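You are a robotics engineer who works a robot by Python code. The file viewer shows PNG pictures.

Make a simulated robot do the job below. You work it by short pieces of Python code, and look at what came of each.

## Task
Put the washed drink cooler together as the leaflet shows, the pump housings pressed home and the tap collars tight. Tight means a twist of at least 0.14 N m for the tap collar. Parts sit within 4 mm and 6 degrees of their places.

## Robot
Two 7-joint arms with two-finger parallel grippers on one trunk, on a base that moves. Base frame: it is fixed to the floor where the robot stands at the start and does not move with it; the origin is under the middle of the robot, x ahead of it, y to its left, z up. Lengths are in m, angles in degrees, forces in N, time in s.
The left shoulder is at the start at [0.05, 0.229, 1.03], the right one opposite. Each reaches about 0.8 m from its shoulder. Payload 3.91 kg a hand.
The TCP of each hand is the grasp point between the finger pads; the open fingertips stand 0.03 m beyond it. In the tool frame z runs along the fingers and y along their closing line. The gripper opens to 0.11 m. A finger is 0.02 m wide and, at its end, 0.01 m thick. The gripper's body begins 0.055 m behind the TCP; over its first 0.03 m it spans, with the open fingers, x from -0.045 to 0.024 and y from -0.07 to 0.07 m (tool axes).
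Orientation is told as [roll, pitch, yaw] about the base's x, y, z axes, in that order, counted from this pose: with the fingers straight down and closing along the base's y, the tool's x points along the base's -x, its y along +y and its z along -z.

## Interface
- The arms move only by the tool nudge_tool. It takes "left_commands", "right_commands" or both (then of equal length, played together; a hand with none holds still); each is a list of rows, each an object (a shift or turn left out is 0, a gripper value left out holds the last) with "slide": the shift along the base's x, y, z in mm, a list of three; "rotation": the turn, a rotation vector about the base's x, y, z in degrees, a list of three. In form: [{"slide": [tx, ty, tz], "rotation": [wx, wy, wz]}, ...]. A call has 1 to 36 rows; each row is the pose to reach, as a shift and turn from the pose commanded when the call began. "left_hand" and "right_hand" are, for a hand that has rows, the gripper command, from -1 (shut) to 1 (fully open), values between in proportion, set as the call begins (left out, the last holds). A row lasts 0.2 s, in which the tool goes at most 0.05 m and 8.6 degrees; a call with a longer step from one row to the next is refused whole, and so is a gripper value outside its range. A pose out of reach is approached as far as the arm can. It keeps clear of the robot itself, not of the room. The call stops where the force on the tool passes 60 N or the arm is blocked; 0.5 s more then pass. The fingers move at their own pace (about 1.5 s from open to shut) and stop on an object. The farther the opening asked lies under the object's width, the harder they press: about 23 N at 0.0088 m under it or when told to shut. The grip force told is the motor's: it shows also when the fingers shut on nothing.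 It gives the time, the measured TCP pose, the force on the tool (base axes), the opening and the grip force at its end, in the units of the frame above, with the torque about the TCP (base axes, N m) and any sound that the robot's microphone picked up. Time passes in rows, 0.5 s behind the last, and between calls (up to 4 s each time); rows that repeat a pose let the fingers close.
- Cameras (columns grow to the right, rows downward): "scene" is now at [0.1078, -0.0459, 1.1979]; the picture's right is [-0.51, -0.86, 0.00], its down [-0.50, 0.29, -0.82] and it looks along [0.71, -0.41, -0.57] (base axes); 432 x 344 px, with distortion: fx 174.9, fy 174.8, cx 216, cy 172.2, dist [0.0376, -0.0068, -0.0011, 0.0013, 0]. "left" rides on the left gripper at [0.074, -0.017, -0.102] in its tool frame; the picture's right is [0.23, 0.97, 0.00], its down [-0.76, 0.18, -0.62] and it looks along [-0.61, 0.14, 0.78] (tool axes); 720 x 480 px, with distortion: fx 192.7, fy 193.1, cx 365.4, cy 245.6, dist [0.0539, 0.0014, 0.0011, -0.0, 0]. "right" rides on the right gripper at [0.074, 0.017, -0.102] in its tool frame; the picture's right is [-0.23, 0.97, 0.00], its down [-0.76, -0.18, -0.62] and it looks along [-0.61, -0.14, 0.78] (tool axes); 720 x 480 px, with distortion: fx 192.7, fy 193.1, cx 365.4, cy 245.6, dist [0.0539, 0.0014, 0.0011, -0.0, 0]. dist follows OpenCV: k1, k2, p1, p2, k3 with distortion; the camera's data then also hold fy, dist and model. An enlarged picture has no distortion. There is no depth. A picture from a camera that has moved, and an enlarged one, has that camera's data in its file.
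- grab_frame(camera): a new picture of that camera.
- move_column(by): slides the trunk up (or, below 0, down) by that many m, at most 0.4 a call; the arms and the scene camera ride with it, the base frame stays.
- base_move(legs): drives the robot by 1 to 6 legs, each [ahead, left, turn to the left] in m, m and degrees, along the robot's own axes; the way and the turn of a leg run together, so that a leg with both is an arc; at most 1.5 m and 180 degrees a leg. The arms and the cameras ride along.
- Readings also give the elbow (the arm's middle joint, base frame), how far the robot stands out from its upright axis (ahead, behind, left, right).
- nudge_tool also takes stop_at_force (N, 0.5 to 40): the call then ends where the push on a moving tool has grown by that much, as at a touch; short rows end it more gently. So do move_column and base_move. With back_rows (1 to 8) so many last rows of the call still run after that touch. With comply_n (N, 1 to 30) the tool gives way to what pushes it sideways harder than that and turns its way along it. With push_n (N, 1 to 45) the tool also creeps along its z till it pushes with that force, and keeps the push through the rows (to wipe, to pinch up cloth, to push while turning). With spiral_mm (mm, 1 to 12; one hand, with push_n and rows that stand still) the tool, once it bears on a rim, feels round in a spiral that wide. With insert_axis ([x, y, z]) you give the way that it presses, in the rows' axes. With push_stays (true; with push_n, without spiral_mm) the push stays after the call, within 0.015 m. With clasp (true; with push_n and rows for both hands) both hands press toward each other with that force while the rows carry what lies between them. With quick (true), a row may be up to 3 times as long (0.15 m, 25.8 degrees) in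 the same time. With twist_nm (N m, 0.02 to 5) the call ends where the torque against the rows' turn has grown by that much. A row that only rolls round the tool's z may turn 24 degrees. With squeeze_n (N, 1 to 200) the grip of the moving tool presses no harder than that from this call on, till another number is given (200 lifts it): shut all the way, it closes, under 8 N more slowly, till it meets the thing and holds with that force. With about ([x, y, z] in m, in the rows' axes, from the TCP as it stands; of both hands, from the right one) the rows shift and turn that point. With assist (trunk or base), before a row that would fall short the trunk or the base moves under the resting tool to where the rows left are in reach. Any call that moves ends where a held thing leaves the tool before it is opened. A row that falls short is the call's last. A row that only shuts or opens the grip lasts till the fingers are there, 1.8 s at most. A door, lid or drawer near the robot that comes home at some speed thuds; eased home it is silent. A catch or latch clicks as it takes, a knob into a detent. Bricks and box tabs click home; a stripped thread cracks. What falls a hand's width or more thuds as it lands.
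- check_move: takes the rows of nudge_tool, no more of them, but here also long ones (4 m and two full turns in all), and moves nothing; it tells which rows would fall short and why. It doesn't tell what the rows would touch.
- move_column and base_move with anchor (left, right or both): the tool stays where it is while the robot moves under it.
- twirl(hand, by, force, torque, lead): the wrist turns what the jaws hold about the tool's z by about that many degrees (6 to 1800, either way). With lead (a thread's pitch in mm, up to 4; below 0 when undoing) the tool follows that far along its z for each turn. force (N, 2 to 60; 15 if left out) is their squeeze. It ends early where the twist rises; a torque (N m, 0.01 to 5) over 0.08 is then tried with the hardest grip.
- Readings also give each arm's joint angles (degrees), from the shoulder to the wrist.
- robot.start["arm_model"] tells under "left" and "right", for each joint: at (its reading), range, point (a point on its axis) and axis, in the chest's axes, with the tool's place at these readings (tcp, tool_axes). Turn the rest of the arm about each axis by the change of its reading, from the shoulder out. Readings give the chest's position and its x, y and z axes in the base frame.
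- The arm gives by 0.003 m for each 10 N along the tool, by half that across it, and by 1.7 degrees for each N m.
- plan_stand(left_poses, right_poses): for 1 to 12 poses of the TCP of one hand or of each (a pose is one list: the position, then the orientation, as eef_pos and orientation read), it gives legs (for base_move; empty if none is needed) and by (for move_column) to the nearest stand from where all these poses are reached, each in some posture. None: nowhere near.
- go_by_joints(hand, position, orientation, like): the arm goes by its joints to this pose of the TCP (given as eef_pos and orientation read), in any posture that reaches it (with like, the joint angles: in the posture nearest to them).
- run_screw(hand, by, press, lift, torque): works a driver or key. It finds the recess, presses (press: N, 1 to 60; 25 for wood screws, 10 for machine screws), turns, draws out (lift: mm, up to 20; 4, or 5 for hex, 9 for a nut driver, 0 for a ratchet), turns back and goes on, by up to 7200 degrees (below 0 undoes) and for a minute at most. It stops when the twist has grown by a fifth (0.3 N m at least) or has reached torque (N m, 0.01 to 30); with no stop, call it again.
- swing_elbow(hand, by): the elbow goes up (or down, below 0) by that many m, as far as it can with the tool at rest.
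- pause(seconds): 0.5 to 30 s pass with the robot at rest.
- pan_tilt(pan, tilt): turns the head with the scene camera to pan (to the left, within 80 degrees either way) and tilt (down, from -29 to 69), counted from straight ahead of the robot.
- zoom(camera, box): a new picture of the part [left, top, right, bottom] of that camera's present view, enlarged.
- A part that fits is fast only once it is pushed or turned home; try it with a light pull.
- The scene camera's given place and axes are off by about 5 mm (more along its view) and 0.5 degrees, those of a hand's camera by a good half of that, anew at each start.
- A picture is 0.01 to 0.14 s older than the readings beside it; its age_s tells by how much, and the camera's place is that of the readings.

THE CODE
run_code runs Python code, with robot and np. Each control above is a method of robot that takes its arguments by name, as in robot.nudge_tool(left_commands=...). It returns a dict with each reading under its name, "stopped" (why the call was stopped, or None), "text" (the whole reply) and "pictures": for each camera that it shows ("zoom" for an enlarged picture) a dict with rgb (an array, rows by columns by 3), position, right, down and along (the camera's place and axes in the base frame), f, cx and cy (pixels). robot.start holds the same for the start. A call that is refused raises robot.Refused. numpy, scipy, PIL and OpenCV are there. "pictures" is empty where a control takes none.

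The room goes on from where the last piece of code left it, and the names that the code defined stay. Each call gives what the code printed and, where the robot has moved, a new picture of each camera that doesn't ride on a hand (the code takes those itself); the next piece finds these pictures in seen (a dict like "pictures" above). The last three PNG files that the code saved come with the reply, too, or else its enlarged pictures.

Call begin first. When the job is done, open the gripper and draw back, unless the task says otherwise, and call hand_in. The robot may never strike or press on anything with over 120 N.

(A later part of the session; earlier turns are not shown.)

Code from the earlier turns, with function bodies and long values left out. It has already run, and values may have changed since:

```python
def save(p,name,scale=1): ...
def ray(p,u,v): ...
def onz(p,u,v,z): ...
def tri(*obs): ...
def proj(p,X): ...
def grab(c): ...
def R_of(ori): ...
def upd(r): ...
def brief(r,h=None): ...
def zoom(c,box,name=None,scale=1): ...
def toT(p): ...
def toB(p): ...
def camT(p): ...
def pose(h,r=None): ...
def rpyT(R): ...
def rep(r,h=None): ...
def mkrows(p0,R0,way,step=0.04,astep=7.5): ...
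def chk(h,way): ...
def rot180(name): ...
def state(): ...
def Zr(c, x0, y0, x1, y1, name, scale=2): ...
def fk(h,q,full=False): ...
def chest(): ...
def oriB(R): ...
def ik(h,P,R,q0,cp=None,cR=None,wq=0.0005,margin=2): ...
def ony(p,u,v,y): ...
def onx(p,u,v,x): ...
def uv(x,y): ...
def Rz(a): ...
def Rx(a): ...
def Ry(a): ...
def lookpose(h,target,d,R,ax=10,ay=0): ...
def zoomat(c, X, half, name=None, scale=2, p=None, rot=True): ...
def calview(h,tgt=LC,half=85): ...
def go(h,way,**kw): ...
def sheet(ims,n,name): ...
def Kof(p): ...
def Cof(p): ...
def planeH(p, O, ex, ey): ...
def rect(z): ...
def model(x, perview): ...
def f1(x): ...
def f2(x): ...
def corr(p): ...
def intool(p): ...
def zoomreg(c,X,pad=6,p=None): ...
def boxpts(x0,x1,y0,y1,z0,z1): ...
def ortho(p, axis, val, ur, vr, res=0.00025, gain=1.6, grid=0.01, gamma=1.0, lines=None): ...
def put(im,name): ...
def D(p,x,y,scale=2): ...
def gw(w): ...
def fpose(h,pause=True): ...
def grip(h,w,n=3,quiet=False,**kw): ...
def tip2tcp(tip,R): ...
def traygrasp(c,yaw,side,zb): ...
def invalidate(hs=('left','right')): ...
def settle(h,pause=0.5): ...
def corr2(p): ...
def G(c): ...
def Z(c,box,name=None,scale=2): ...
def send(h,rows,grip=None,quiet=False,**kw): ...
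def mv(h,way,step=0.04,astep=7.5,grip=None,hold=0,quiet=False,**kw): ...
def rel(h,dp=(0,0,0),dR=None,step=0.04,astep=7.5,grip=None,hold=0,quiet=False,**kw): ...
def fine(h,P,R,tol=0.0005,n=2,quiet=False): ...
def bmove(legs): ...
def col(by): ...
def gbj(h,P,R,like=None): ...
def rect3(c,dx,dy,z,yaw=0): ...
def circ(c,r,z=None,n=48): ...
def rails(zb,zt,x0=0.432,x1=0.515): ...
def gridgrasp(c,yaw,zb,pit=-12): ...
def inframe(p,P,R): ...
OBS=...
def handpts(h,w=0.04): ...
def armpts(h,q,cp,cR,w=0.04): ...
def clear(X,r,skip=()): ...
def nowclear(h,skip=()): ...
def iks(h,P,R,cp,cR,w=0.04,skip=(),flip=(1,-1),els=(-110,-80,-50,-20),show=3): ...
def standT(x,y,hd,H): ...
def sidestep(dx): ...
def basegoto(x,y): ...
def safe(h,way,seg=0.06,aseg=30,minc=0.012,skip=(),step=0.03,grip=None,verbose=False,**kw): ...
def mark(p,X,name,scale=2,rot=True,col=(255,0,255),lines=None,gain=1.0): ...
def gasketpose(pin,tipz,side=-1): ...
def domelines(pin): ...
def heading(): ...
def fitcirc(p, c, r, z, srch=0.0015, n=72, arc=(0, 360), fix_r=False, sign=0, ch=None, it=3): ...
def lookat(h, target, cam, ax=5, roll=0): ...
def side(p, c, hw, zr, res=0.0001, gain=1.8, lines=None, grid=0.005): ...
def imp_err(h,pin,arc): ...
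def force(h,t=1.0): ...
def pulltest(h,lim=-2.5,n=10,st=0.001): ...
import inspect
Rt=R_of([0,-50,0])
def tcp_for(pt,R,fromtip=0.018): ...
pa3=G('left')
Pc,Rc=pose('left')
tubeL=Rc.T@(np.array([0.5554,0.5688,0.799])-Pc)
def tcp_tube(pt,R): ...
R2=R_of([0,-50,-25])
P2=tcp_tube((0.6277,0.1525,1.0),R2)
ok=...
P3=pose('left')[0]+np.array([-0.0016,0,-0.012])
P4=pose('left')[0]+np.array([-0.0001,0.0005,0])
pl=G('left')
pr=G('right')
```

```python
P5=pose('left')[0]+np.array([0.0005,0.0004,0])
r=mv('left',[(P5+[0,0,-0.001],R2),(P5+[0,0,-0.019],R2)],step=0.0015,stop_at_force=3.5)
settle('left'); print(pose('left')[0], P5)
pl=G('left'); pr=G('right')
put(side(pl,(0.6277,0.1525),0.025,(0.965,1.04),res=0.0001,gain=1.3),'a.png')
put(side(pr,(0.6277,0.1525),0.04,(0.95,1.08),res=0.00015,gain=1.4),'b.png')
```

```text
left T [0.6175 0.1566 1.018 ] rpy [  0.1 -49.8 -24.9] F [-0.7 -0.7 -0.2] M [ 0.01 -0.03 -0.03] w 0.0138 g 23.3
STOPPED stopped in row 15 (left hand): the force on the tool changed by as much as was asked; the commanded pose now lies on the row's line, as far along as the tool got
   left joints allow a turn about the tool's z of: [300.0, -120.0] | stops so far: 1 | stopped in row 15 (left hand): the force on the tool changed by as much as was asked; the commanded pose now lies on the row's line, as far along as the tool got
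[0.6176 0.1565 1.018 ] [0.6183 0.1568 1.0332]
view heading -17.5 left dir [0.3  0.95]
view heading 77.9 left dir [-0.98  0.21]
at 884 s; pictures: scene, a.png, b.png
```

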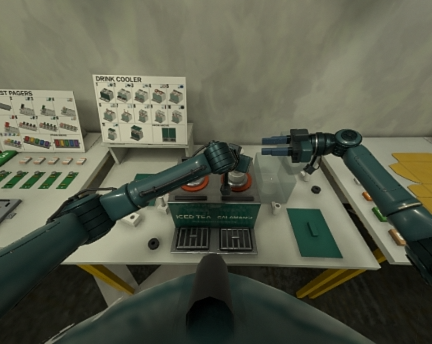

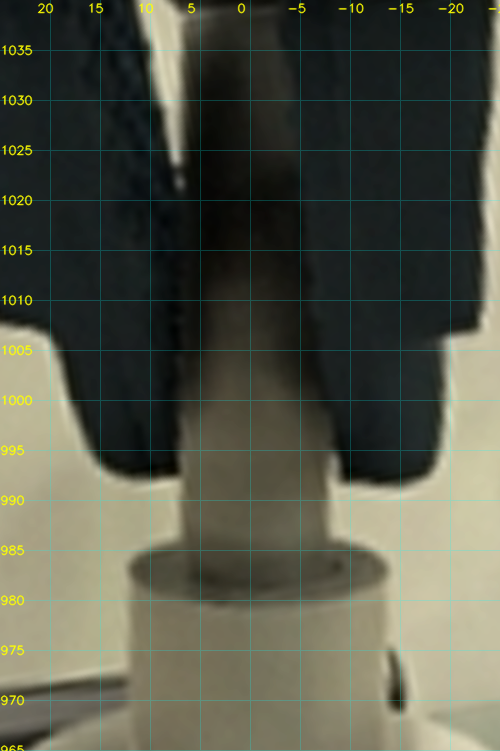

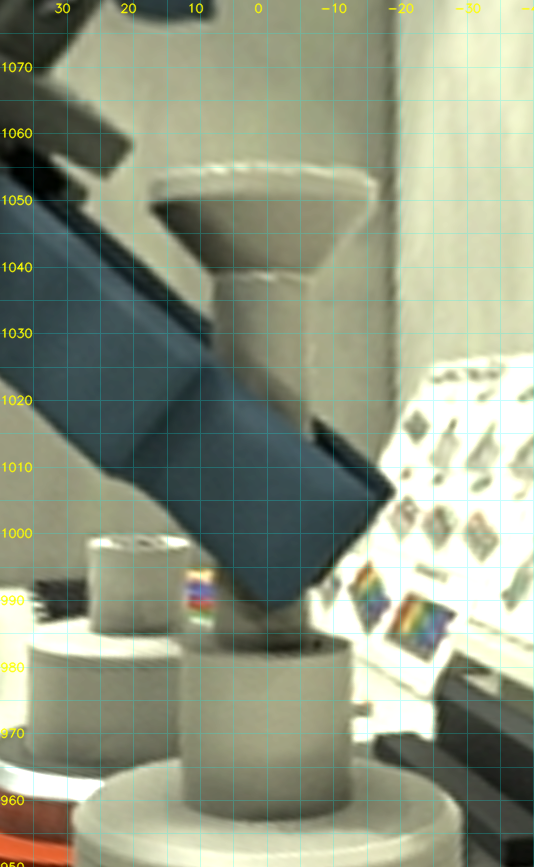

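```python
for i in range(2):
    rel('left',(0,0,-0.0015),step=0.0015,hold=2)
```

```text
left T [0.6175 0.1565 1.018 ] rpy [  0.2 -50.1 -25.1] F [-1.1  0.3  2.8] M [ 0.01 -0.02  0.  ] w 0.0139 g 22.4
   left joints allow a turn about the tool's z of: [300.0, -120.0] | stops so far: 1
left T [0.6172 0.1564 1.0179] rpy [  0.3 -50.4 -24.9] F [-0.   1.2  6.2] M [ 0.02 -0.06 -0.03] w 0.0139 g 22.9
   left joints allow a turn about the tool's z of: [300.0, -120.0] | stops so far: 1
at 885 s; pictures: scene
```

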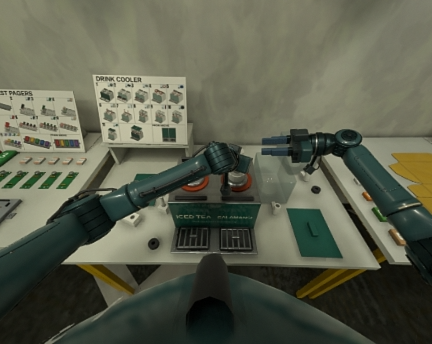

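```python
rel('left',(0,0,0.003),step=0.0015,hold=1)
grip('left',0.045,n=3); invalidate(['left']); settle('left')
d=np.array([np.cos(np.radians(-25)),np.sin(np.radians(-25)),0])
rel('left',-0.05*d+np.array([0,0,0.004]),step=0.01,stop_at_force=4)
settle('left')
pl=G('left'); pr=G('right')
put(side(pl,(0.6277,0.1525),0.04,(0.95,1.08),res=0.00015,gain=1.3),'a.png')
put(side(pr,(0.6277,0.1525),0.04,(0.95,1.08),res=0.00015,gain=1.4),'b.png')
OBS['stubeR']=(0.609,0.646,0.134,0.171,0.98,1.056)
```

```text
left T [0.6174 0.1564 1.018 ] rpy [  0.2 -50.  -25. ] F [ 1.4 -0.3  1.5] M [-0.   -0.05 -0.01] w 0.0138 g 23.3
   left joints allow a turn about the tool's z of: [300.0, -120.0] | stops so far: 1
left T [0.618  0.1574 1.0164] rpy [  0.1 -50.  -25.2] F [-0.8 -0.8  0.4] M [0.   0.   0.04] w 0.0447 g 0.1
   left joints allow a turn about the tool's z of: [300.0, -120.0] | stops so far: 1
left T [0.5722 0.1793 1.0208] rpy [  0.1 -50.  -25.2] F [ 0.8 -0.2  0.6] M [-0.03 -0.01 -0.01] w 0.0447 g 0.1
   left joints allow a turn about the tool's z of: [310.0, -110.0] | stops so far: 1
view heading -19.7 left dir [0.34 0.94]
view heading 77.8 left dir [-0.98  0.21]
at 891 s; pictures: scene, a.png, b.png
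```

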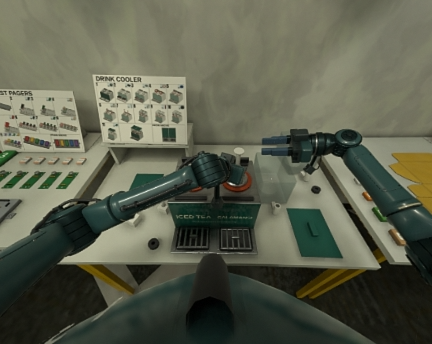

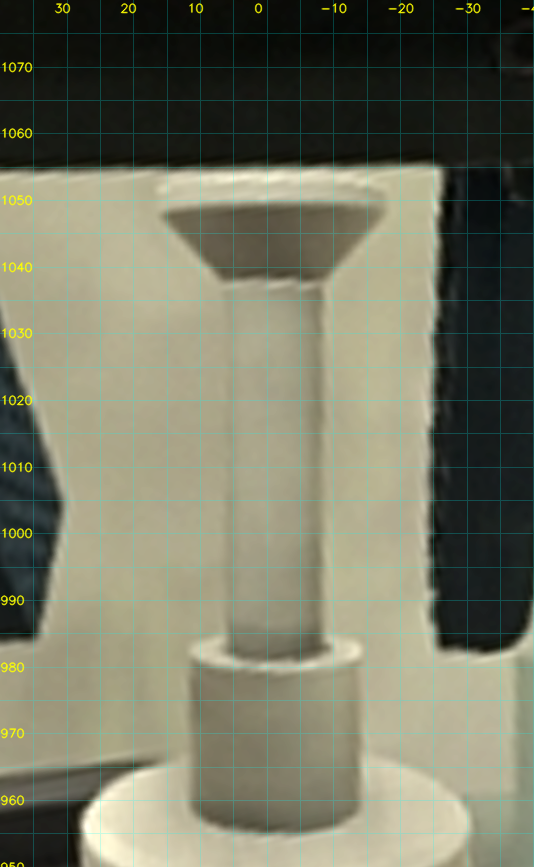

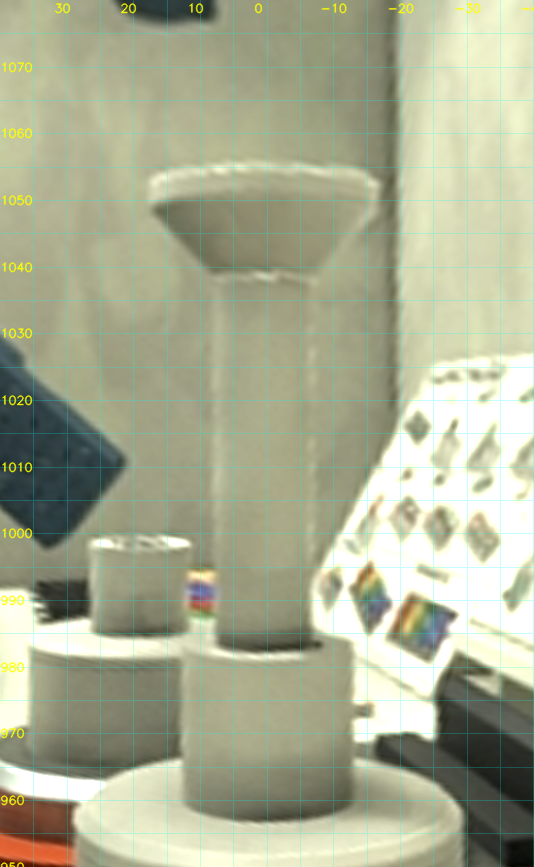

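```python
RB=R_of([0,-50,-20]); dB=np.array([np.cos(np.radians(-20)),np.sin(np.radians(-20)),0])
PgB=tcp_for((0.6138,0.4562,0.789),RB)
pre=PgB-0.05*dB+np.array([0,0,0.008])
ok=safe('left',[(np.array([0.56,0.19,1.08]),R2),(np.array([0.56,0.49,1.06]),RB),(pre,RB)],verbose=True)
if ok:
    settle('left'); fine('left',pre,RB)
    pb=G('left'); mark(pb,None,'a.png')
    put(side(pb,(0.6138,0.4562),0.03,(0.74,0.85),res=0.00012,gain=1.3),'b.png')
    put(side(pa3,(0.6138,0.4562),0.03,(0.74,0.85),res=0.00012,gain=1.3),'c.png')
```

```text
[0.566 0.184 1.051] (0.0425, 'stubeR', 50) [52.7, 15.4, -64.5, 107.4, 19.6, -77.9, 48.2] [0.353 0.519 1.074]
[0.56 0.19 1.08] (0.0559, 'stubeR', 50) [55.4, 15.8, -63.0, 110.2, 22.8, -81.7, 48.4] [0.362 0.52  1.088]
[0.56  0.24  1.077] (0.0692, 'stubeR', 47) [52.8, 24.2, -60.0, 115.7, 25.1, -79.8, 46.5] [0.34  0.565 1.084]
[0.56  0.29  1.073] (0.0841, 'housingL', 50) [51.2, 33.6, -57.5, 120.0, 29.2, -76.3, 45.2] [0.318 0.611 1.092]
[0.56 0.34 1.07] (0.0858, 'housingL', 50) [48.3, 42.5, -53.7, 122.5, 33.4, -71.6, 42.5] [0.291 0.65  1.1  ]
[0.56  0.39  1.067] (0.0918, 'housingL', 47) [45.5, 51.2, -50.2, 123.6, 38.1, -65.8, 39.6] [0.26  0.682 1.114]
[0.56  0.44  1.063] (0.109, 'housingL', 47) [42.2, 59.9, -47.1, 123.0, 43.5, -58.5, 36.0] [0.228 0.712 1.135]
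[0.56 0.49 1.06] (0.1413, 'housingL', 47) [39.8, 69.1, -46.5, 121.1, 49.8, -49.3, 32.5] [0.194 0.734 1.162]
[0.56  0.487 1.009] (0.1051, 'cooler', 47) [33.8, 66.4, -48.5, 118.0, 41.6, -43.9, 34.5] [0.193 0.729 1.144]
[0.559 0.485 0.958] (0.0705, 'cooler', 47) [28.7, 63.2, -49.9, 113.3, 34.6, -38.7, 35.6] [0.188 0.719 1.122]
[0.559 0.482 0.907] (0.0519, 'cooler', 47) [24.1, 58.4, -50.7, 107.2, 27.9, -33.8, 36.4] [0.185 0.709 1.097]
[0.559 0.479 0.856] (0.0415, 'tubeB', 50) [20.2, 53.6, -51.0, 99.9, 22.5, -28.3, 36.3] [0.185 0.693 1.071]
[0.558 0.476 0.805] (0.0338, 'tubeB', 50) [17.5, 47.8, -51.1, 90.8, 18.1, -22.4, 35.5] [0.183 0.67  1.047]
left clear (0.0338, 'tubeB', 50) [17.5, 47.8, -51.1, 90.8, 18.1, -22.4, 35.5] elbow [0.183 0.67  1.047] H 1.252
left at [0.5581 0.4763 0.8051] [ -0.3 -50.2 -19.7] err mm [ 0.   0.1 -0.4]
view heading -14.5 left dir [0.25 0.97]
view heading -25.4 left dir [0.43 0.9 ]
at 905 s; pictures: scene, a.png, b.png, c.png
```

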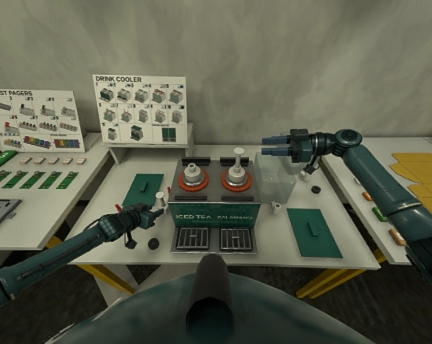

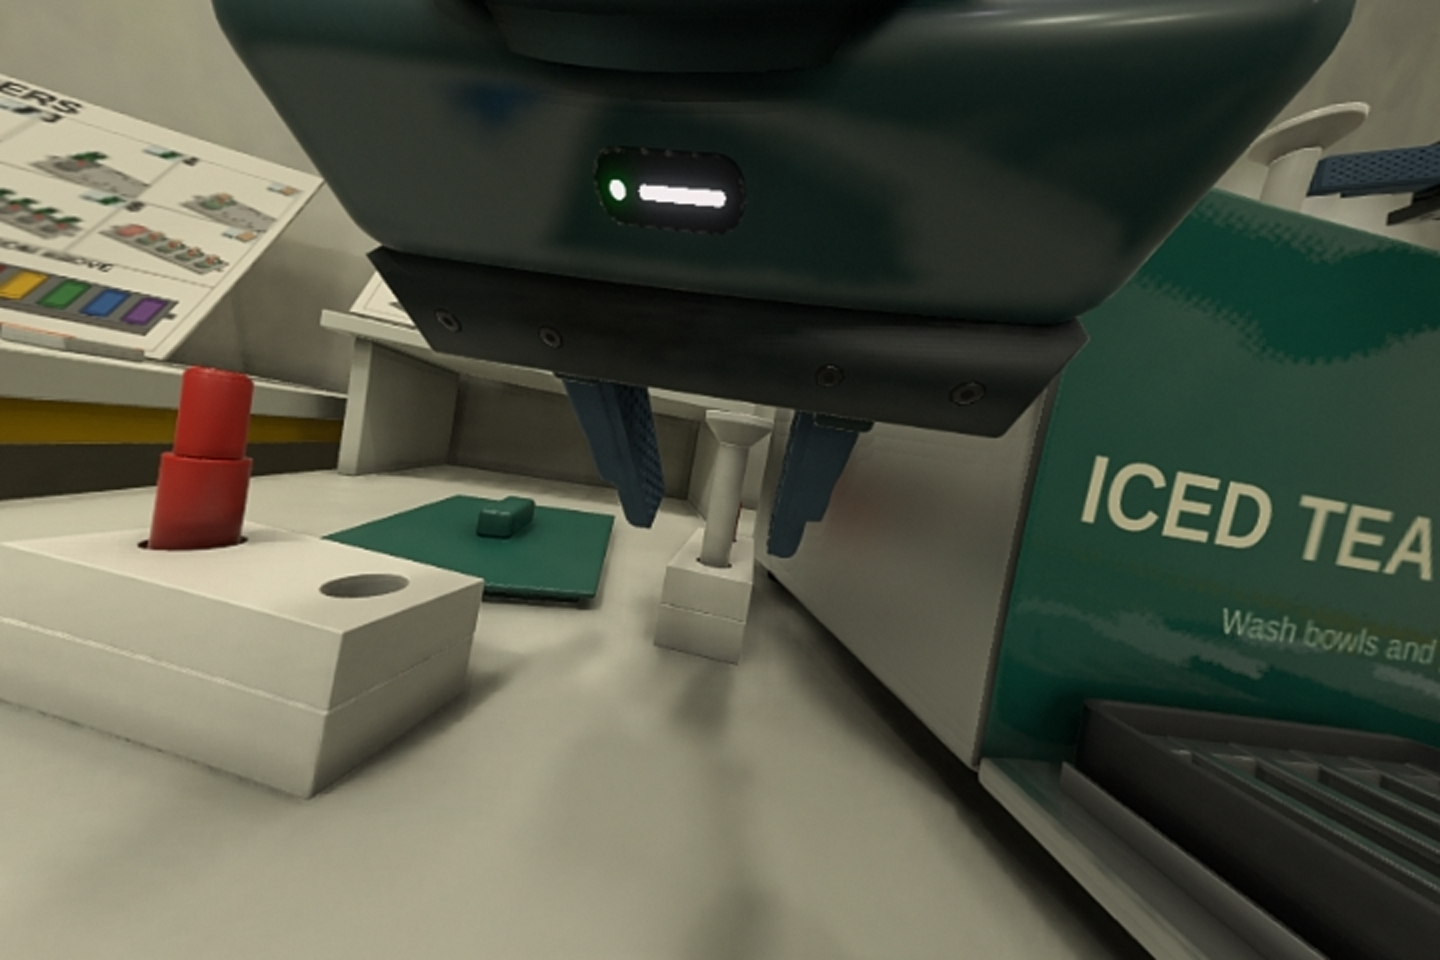

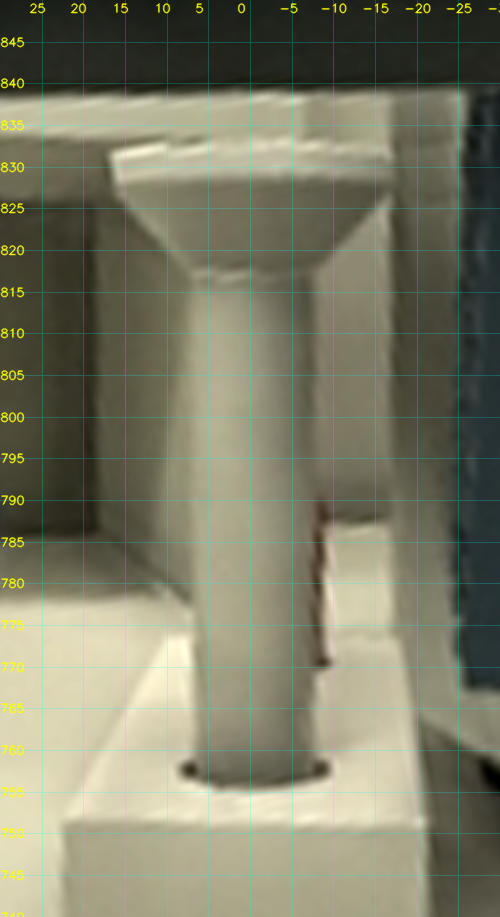

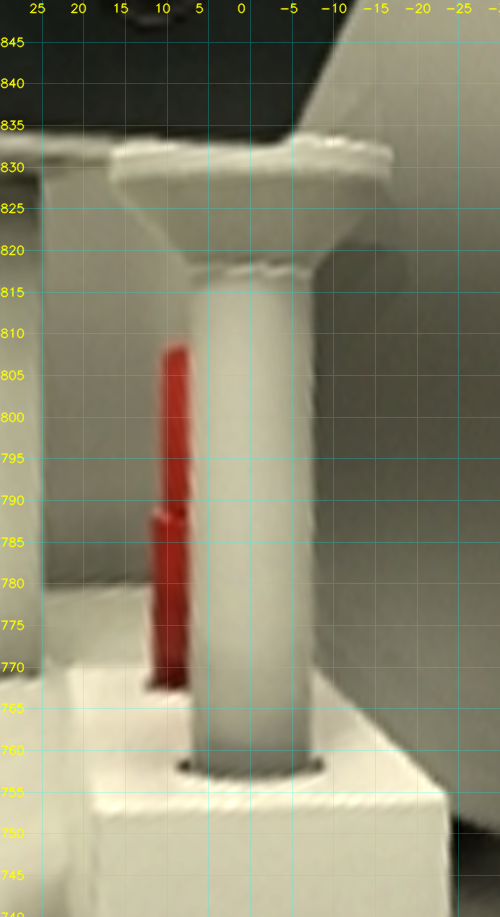

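```python
PgB=tcp_for((0.6137,0.4560,0.789),RB)
mv('left',(PgB-0.03*dB,RB),step=0.015,quiet=True)
mv('left',(PgB,RB),step=0.008,stop_at_force=4)
settle('left'); fine('left',PgB,RB)
grip('left',0.02,n=2,quiet=True); r=grip('left',0,n=3)
mv('left',(PgB+np.array([0,0,0.06]),RB),step=0.005,stop_at_force=4)
settle('left'); print(pose('left')[0])
pb2=G('left'); put(side(pb2,(0.6137,0.4560),0.04,(0.74,0.87),res=0.00015,gain=1.2),'b.png')
```

```text
left T [0.6044 0.4578 0.7957] rpy [  0.6 -50.  -20.4] F [-0.9 -0.6 -0.3] M [ 0.   -0.03 -0.03] w 0.0447 g 0.0
   left joints allow a turn about the tool's z of: [320.0, -190.0] | stops so far: 1
left at [0.6053 0.4593 0.7967] [  0.1 -50.2 -20.1] err mm [-0.2 -0.1 -0. ]
left T [0.6051 0.4603 0.7962] rpy [  0.  -50.2 -20.1] F [-0.5  0.3 -0.1] M [-0.    0.03  0.01] w 0.0136 g 23.4
   left joints allow a turn about the tool's z of: [320.0, -190.0] | stops so far: 1
left T [0.6042 0.4582 0.8561] rpy [ -0.3 -49.8 -19.9] F [ 0.5 -0.5  0.1] M [ 0.02  0.01 -0.02] w 0.0136 g 22.9
   left joints allow a turn about the tool's z of: [310.0, -200.0] | stops so far: 1
[0.6042 0.458  0.8562]
view heading -12.8 left dir [0.22 0.97]
at 917 s; pictures: scene, b.png
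```

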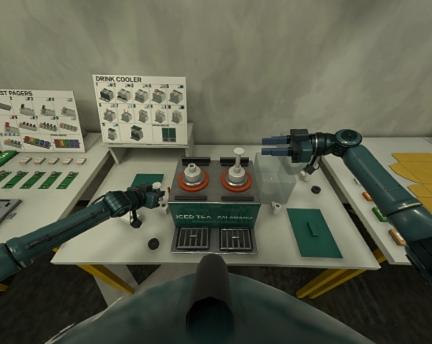

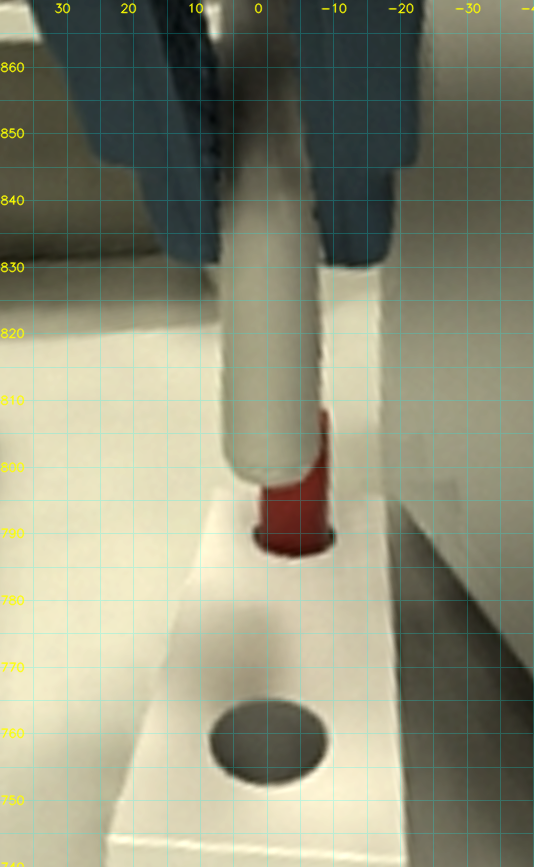

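```python
OBS['tubeB']=(0.595,0.70,0.41,0.48,0.72,0.76); OBS['pistB']=(0.665,0.68,0.43,0.445,0.72,0.812)
safe('right',[(pose('right')[0]+np.array([-0.06,0.01,0.0]),pose('right')[1])])
R3=R_of([0,-50,-15])
P2=tcp_tube((0.6267,0.3125,0.995),R3)
ok=safe('left',[(np.array([0.60,0.47,1.09]),RB),(P2+[0,0,0.04],R3),(P2,R3)])
def two(c,hw=0.025,zr=(0.965,1.02),res=0.0001,gl=1.3,gr=1.4):
    global pl,pr
    pl=G('left'); pr=zoomreg('right',np.array([[c[0]+dx,c[1]+dy,z] for dx in(-hw,hw) for dy in (-hw,hw) for z in zr]))
    put(side(pl,c,hw,zr,res=res,gain=gl),'a.png')
    put(side(pr,c,hw,zr,res=res,gain=gr),'b.png')
if ok:
    settle('left'); fine('left',P2,R3); settle('right')
    two((0.6277,0.3125),zr=(0.965,1.04))
```

```text
right clear (0.0713, 'stubeR', 47) [29.6, 41.6, -24.1, 91.5, 118.7, -63.0, -69.0] elbow [ 0.247 -0.206  1.054] H 1.252
left clear (0.0585, 'housingL', 50) [53.6, 32.2, -60.0, 108.1, 26.0, -71.6, 48.9] elbow [0.329 0.605 1.099] H 1.252
left at [0.6174 0.3148 1.0515] [ -0.1 -50.  -14.9] err mm [0.2 0.  0.2]
view heading -7.7 left dir [0.13 0.99]
view heading 73.9 left dir [-0.96  0.28]
at 928 s; pictures: scene, a.png, b.png
```

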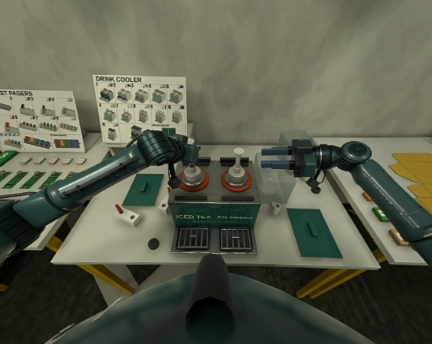

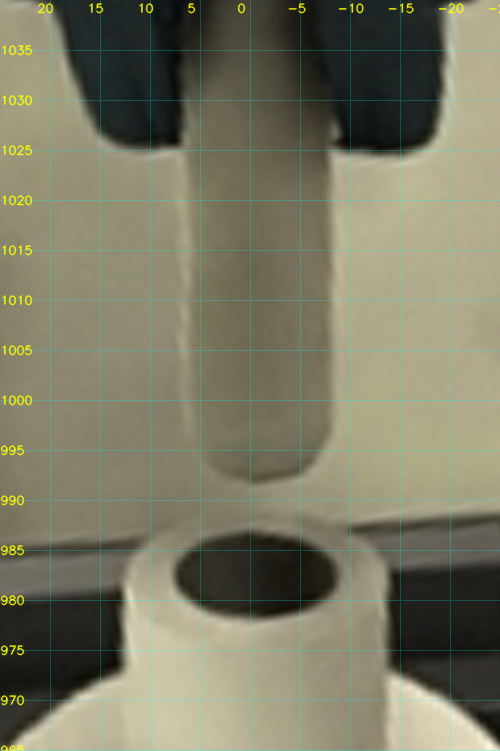

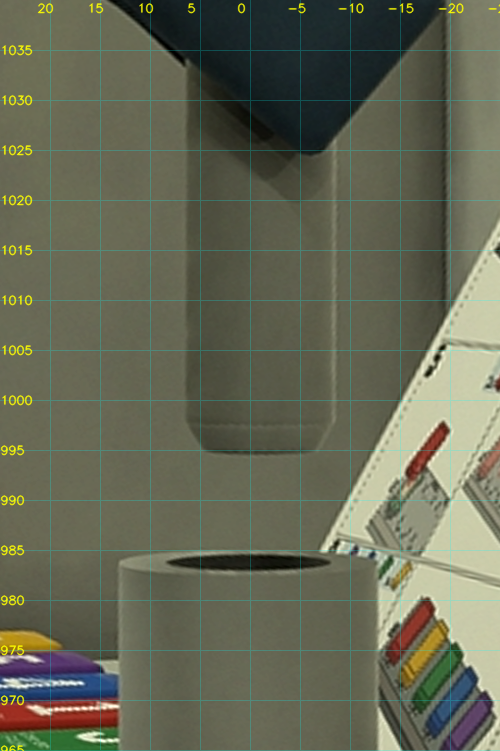

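```python
P3=pose('left')[0]+np.array([-0.0013,0.0005,-0.008])
mv('left',(P3,R3),step=0.003,quiet=True); settle('left'); fine('left',P3,R3)
r=mv('left',[(P3+[0,0,-0.03],R3)],step=0.0015,stop_at_force=4)
settle('left'); print(pose('left')[0],P3)
two((0.6277,0.3125),hw=0.035,zr=(0.96,1.07),res=0.00014)
```

```text
left at [0.6169 0.3163 1.0424] [ -0.1 -50.  -14.9] err mm [-0.1  0.   0.3]
left T [0.6166 0.3168 1.0171] rpy [  0.5 -50.1 -15.6] F [-0.9 -0.8  0.7] M [-0.04 -0.04 -0.03] w 0.0136 g 22.7
STOPPED stopped in row 20 (left hand): the force on the tool changed by as much as was asked; the commanded pose now lies on the row's line, as far along as the tool got
   left joints allow a turn about the tool's z of: [290.0, -160.0] | stops so far: 1 | stopped in row 20 (left hand): the force on the tool changed by as much as was asked; the commanded pose now lies on the row's line, as far along as the tool got
[0.6166 0.3169 1.0171] [0.6168 0.3163 1.0427]
view heading -8.2 left dir [0.14 0.99]
view heading 73.9 left dir [-0.96  0.28]
at 935 s; pictures: scene, a.png, b.png
```

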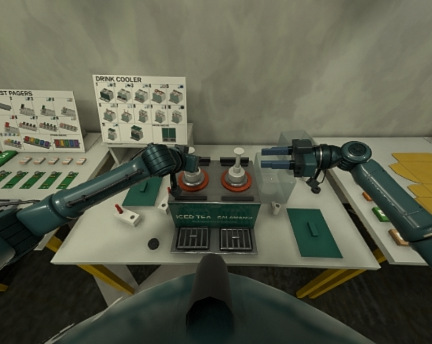

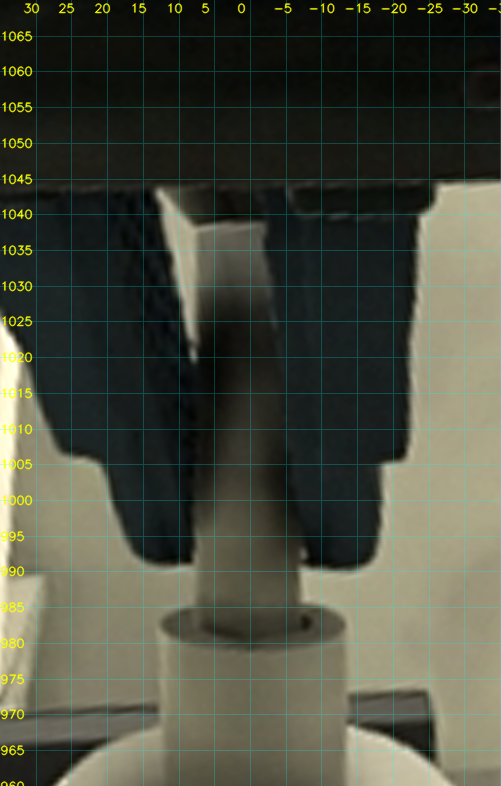

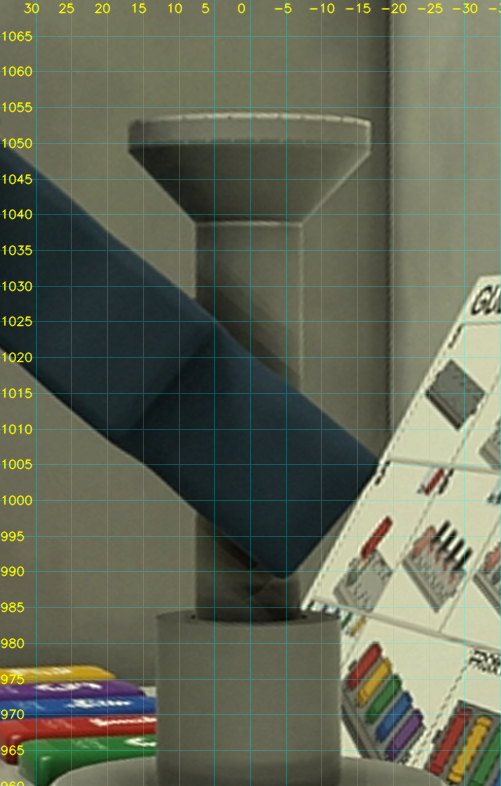

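```python
rel('left',(0,0,-0.003),step=0.0015,hold=2)
rel('left',(0,0,0.003),step=0.0015,hold=1,quiet=True)
grip('left',0.045,n=3); invalidate(['left']); settle('left')
d=np.array([np.cos(np.radians(-15)),np.sin(np.radians(-15)),0])
rel('left',-0.055*d+np.array([0,0,0.004]),step=0.01,stop_at_force=4)
settle('left')
OBS['stubeL']=(0.609,0.646,0.294,0.331,0.98,1.056)
two((0.6277,0.3125),hw=0.05,zr=(0.91,1.07),res=0.0002)
```

```text
left T [0.6167 0.3168 1.017 ] rpy [  0.5 -50.2 -15.4] F [-2.  -0.6  5.3] M [-0.11  0.01 -0.01] w 0.0136 g 23.2
   left joints allow a turn about the tool's z of: [290.0, -160.0] | stops so far: 1
left T [0.6172 0.317  1.0161] rpy [  0.3 -50.2 -15.4] F [-1.  -0.5  1.1] M [ 0.01 -0.02 -0.02] w 0.0447 g 0.0
   left joints allow a turn about the tool's z of: [290.0, -160.0] | stops so far: 1
left T [0.5634 0.3308 1.0203] rpy [  0.3 -50.2 -15.4] F [ 0.2 -0.3  0.1] M [ 0.   -0.01  0.  ] w 0.0447 g 0.1
   left joints allow a turn about the tool's z of: [300.0, -160.0] | stops so far: 1
view heading -10.3 left dir [0.18 0.98]
view heading 73.9 left dir [-0.96  0.28]
at 941 s; pictures: scene, a.png, b.png
```

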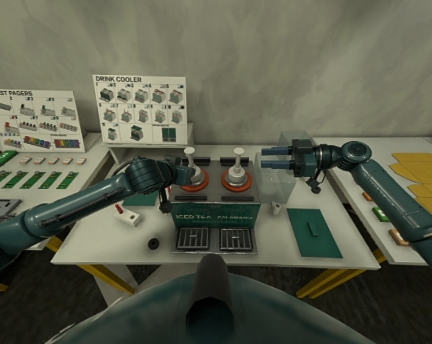

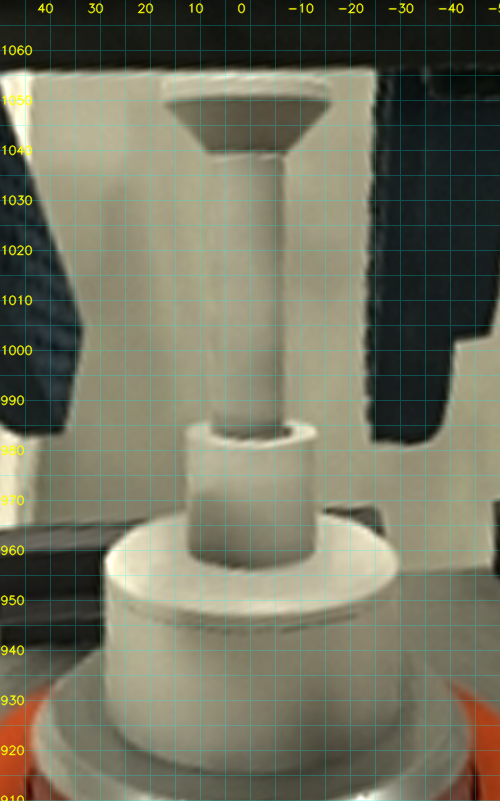

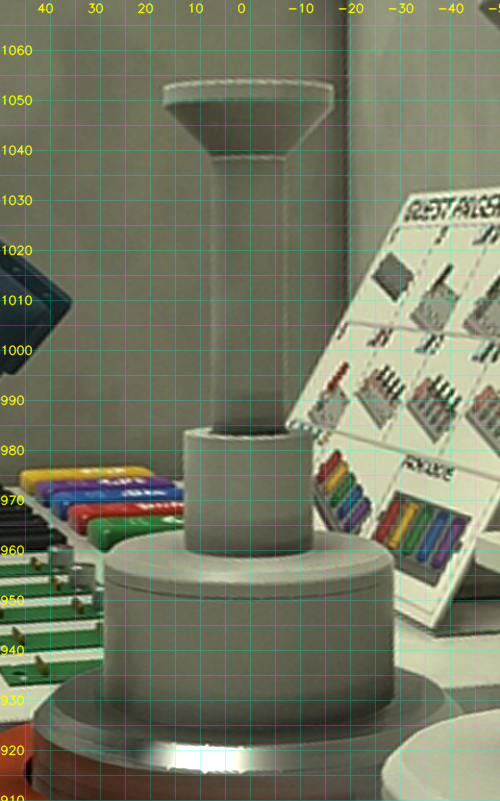

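```python
safe('left',[(np.array([0.54,0.36,1.10]),R3),(np.array([0.52,0.55,1.12]),R_of([0,-50,0]))])
Pc,Rc=pose('right'); print(Pc,rpyT(Rc))
ok=safe('right',[(np.array([0.56,-0.02,1.08]),R_of([0,-55,45])),(np.array([0.60,-0.06,1.02]),R_of([0,-20,0]))],verbose=True)
if ok:
    settle('right'); b1=G('right'); mark(b1,None,'a.png')
```

```text
left clear (0.2082, 'stubeL', 47) [42.6, 80.6, -41.8, 131.9, 46.2, -63.0, 55.4] elbow [0.158 0.753 1.214] H 1.251
[0.5681 0.0646 1.0741] [ -0.7  -79.1   79.87]
[0.563 0.022 1.077] (0.1162, 'stubeR', 50) [26.2, 55.3, -25.2, 105.3, 105.1, -48.9, -45.2] [ 0.213 -0.257  1.094]
[ 0.56 -0.02  1.08] (0.1438, 'stubeR', 50) [29.0, 66.0, -29.1, 114.6, 82.5, -46.0, -13.0] [ 0.198 -0.286  1.142]
[ 0.58 -0.04  1.05] (0.1419, 'stubeR', 50) [40.0, 58.1, -36.5, 111.4, 61.6, -68.9, 18.8] [ 0.242 -0.262  1.131]
[ 0.6  -0.06  1.02] (0.1377, 'cooler', 50) [50.1, 47.1, -43.5, 98.6, 53.5, -91.2, 35.4] [ 0.297 -0.222  1.121]
right clear (0.1377, 'cooler', 50) [50.1, 47.1, -43.5, 98.6, 53.5, -91.2, 35.4] elbow [ 0.297 -0.222  1.121] H 1.251
at 951 s; pictures: scene, a.png
```

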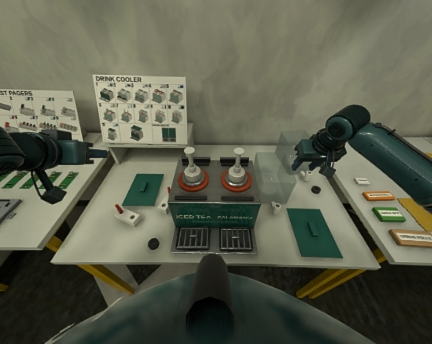

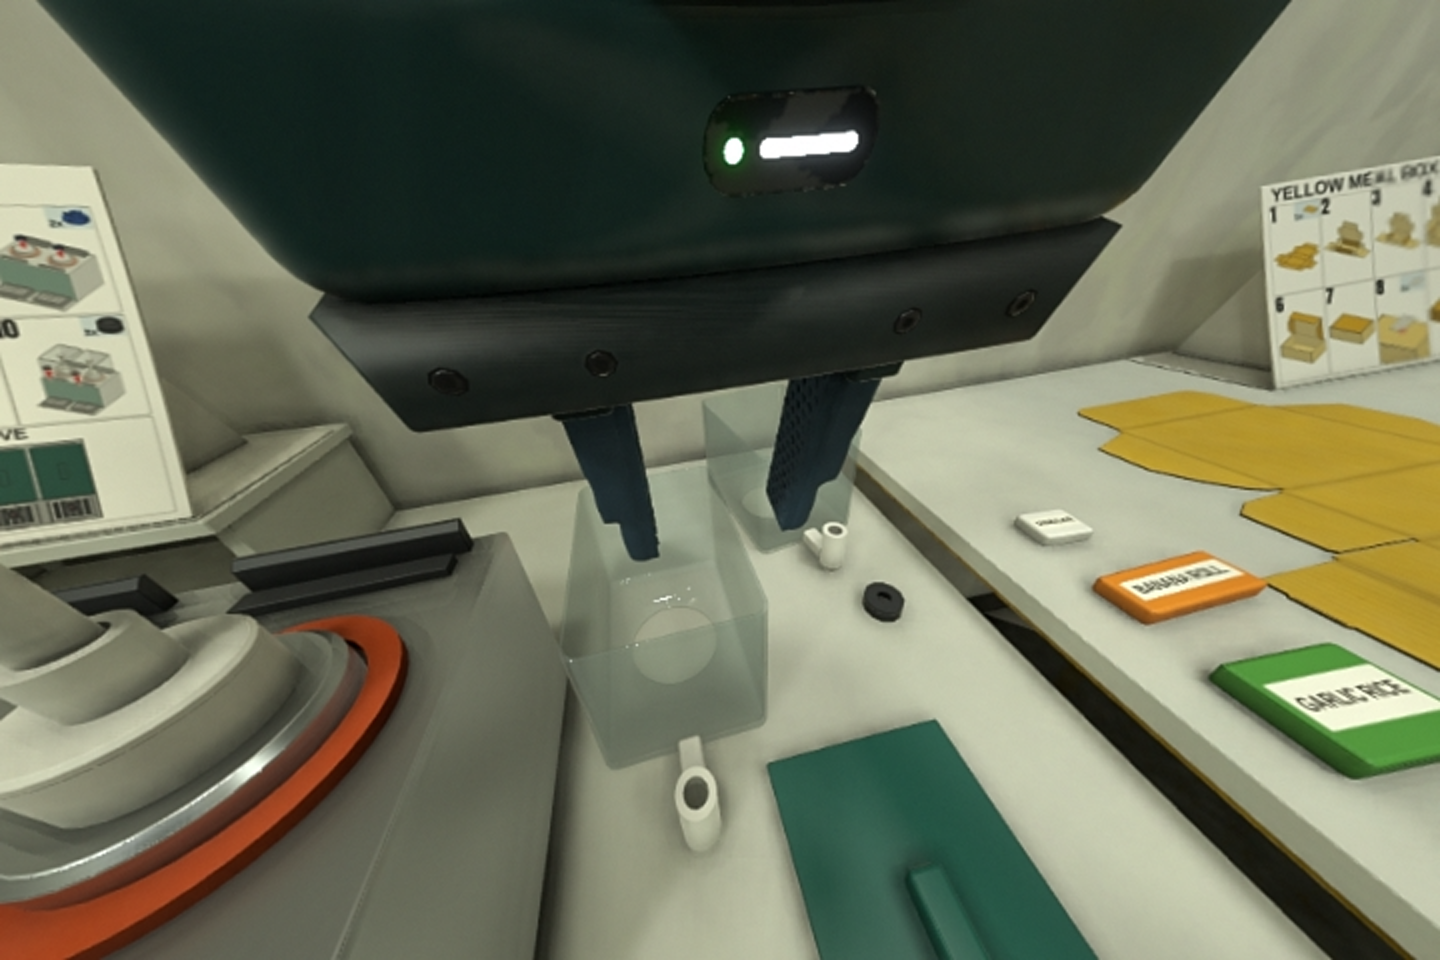

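```python
grip('right',0.11,n=3,quiet=True); settle('right')
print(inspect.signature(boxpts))
B1=np.array([[x,y,z] for x in (0.585,0.86) for y in (-0.11,0.05) for z in (0.72,0.875)])
z1=zoomreg('right',B1); mark(z1,None,'a.png',gain=1.3)
print(z1['rgb'].shape, z1['f'])
ok=safe('right',[(np.array([0.68,-0.03,0.99]),R_of([0,0,0]))])
settle('right'); z2=G('right'); mark(z2,None,'b.png',gain=1.3)
```

```text
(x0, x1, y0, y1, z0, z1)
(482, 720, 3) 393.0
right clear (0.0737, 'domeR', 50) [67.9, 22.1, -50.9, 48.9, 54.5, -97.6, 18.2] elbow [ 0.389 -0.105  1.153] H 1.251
at 956 s; pictures: scene, a.png, b.png
```

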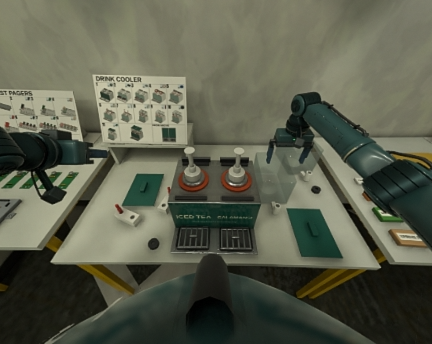

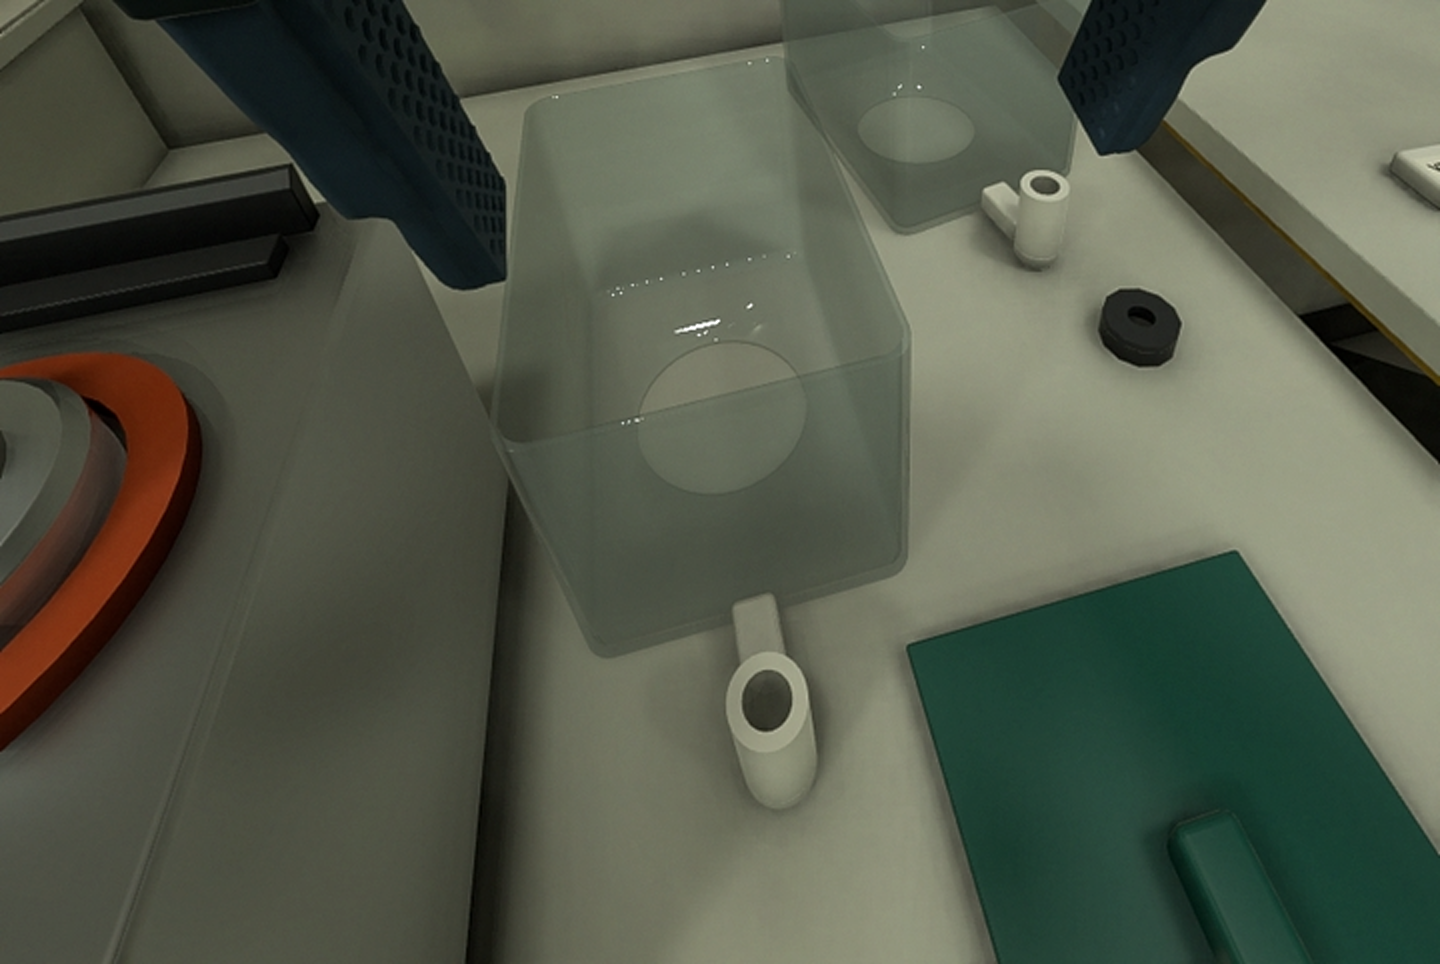

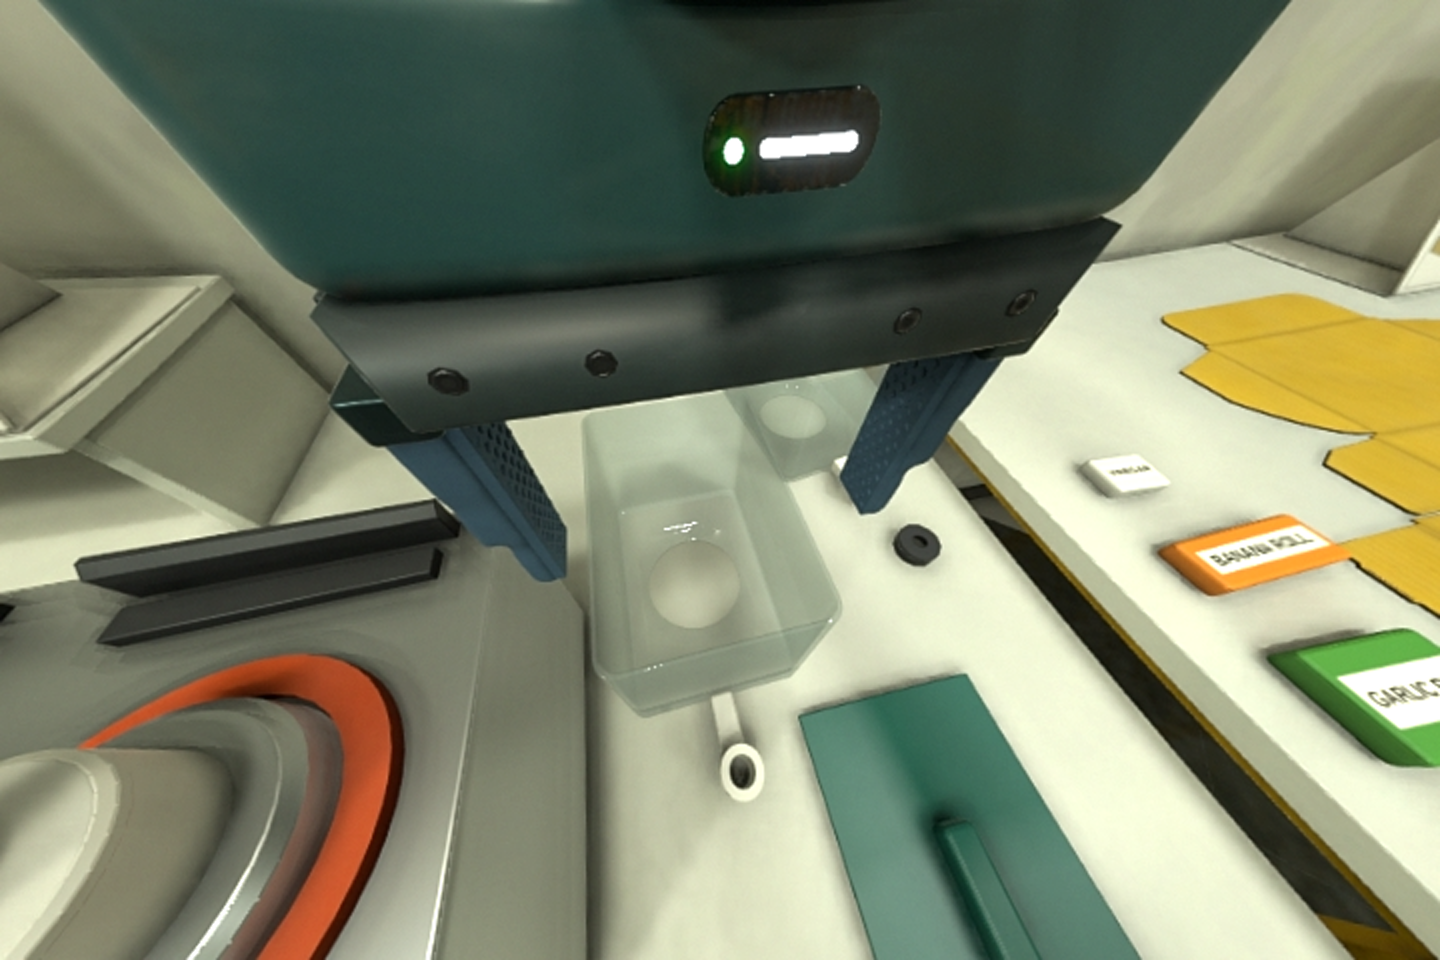

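```python
z2z=zoomreg('right',B1)
put(ortho(z2z,'z',0.722,(0.58,0.88),(-0.13,0.07),res=0.0003,gain=1.3),'a.png')
put(ortho(z2z,'z',0.87,(0.62,0.88),(-0.13,0.07),res=0.0003,gain=1.3),'b.png')
put(ortho(z1,'z',0.87,(0.62,0.88),(-0.13,0.07),res=0.0003,gain=1.6),'c.png')
```

```text
at 956 s; pictures: a.png, b.png, c.png
```

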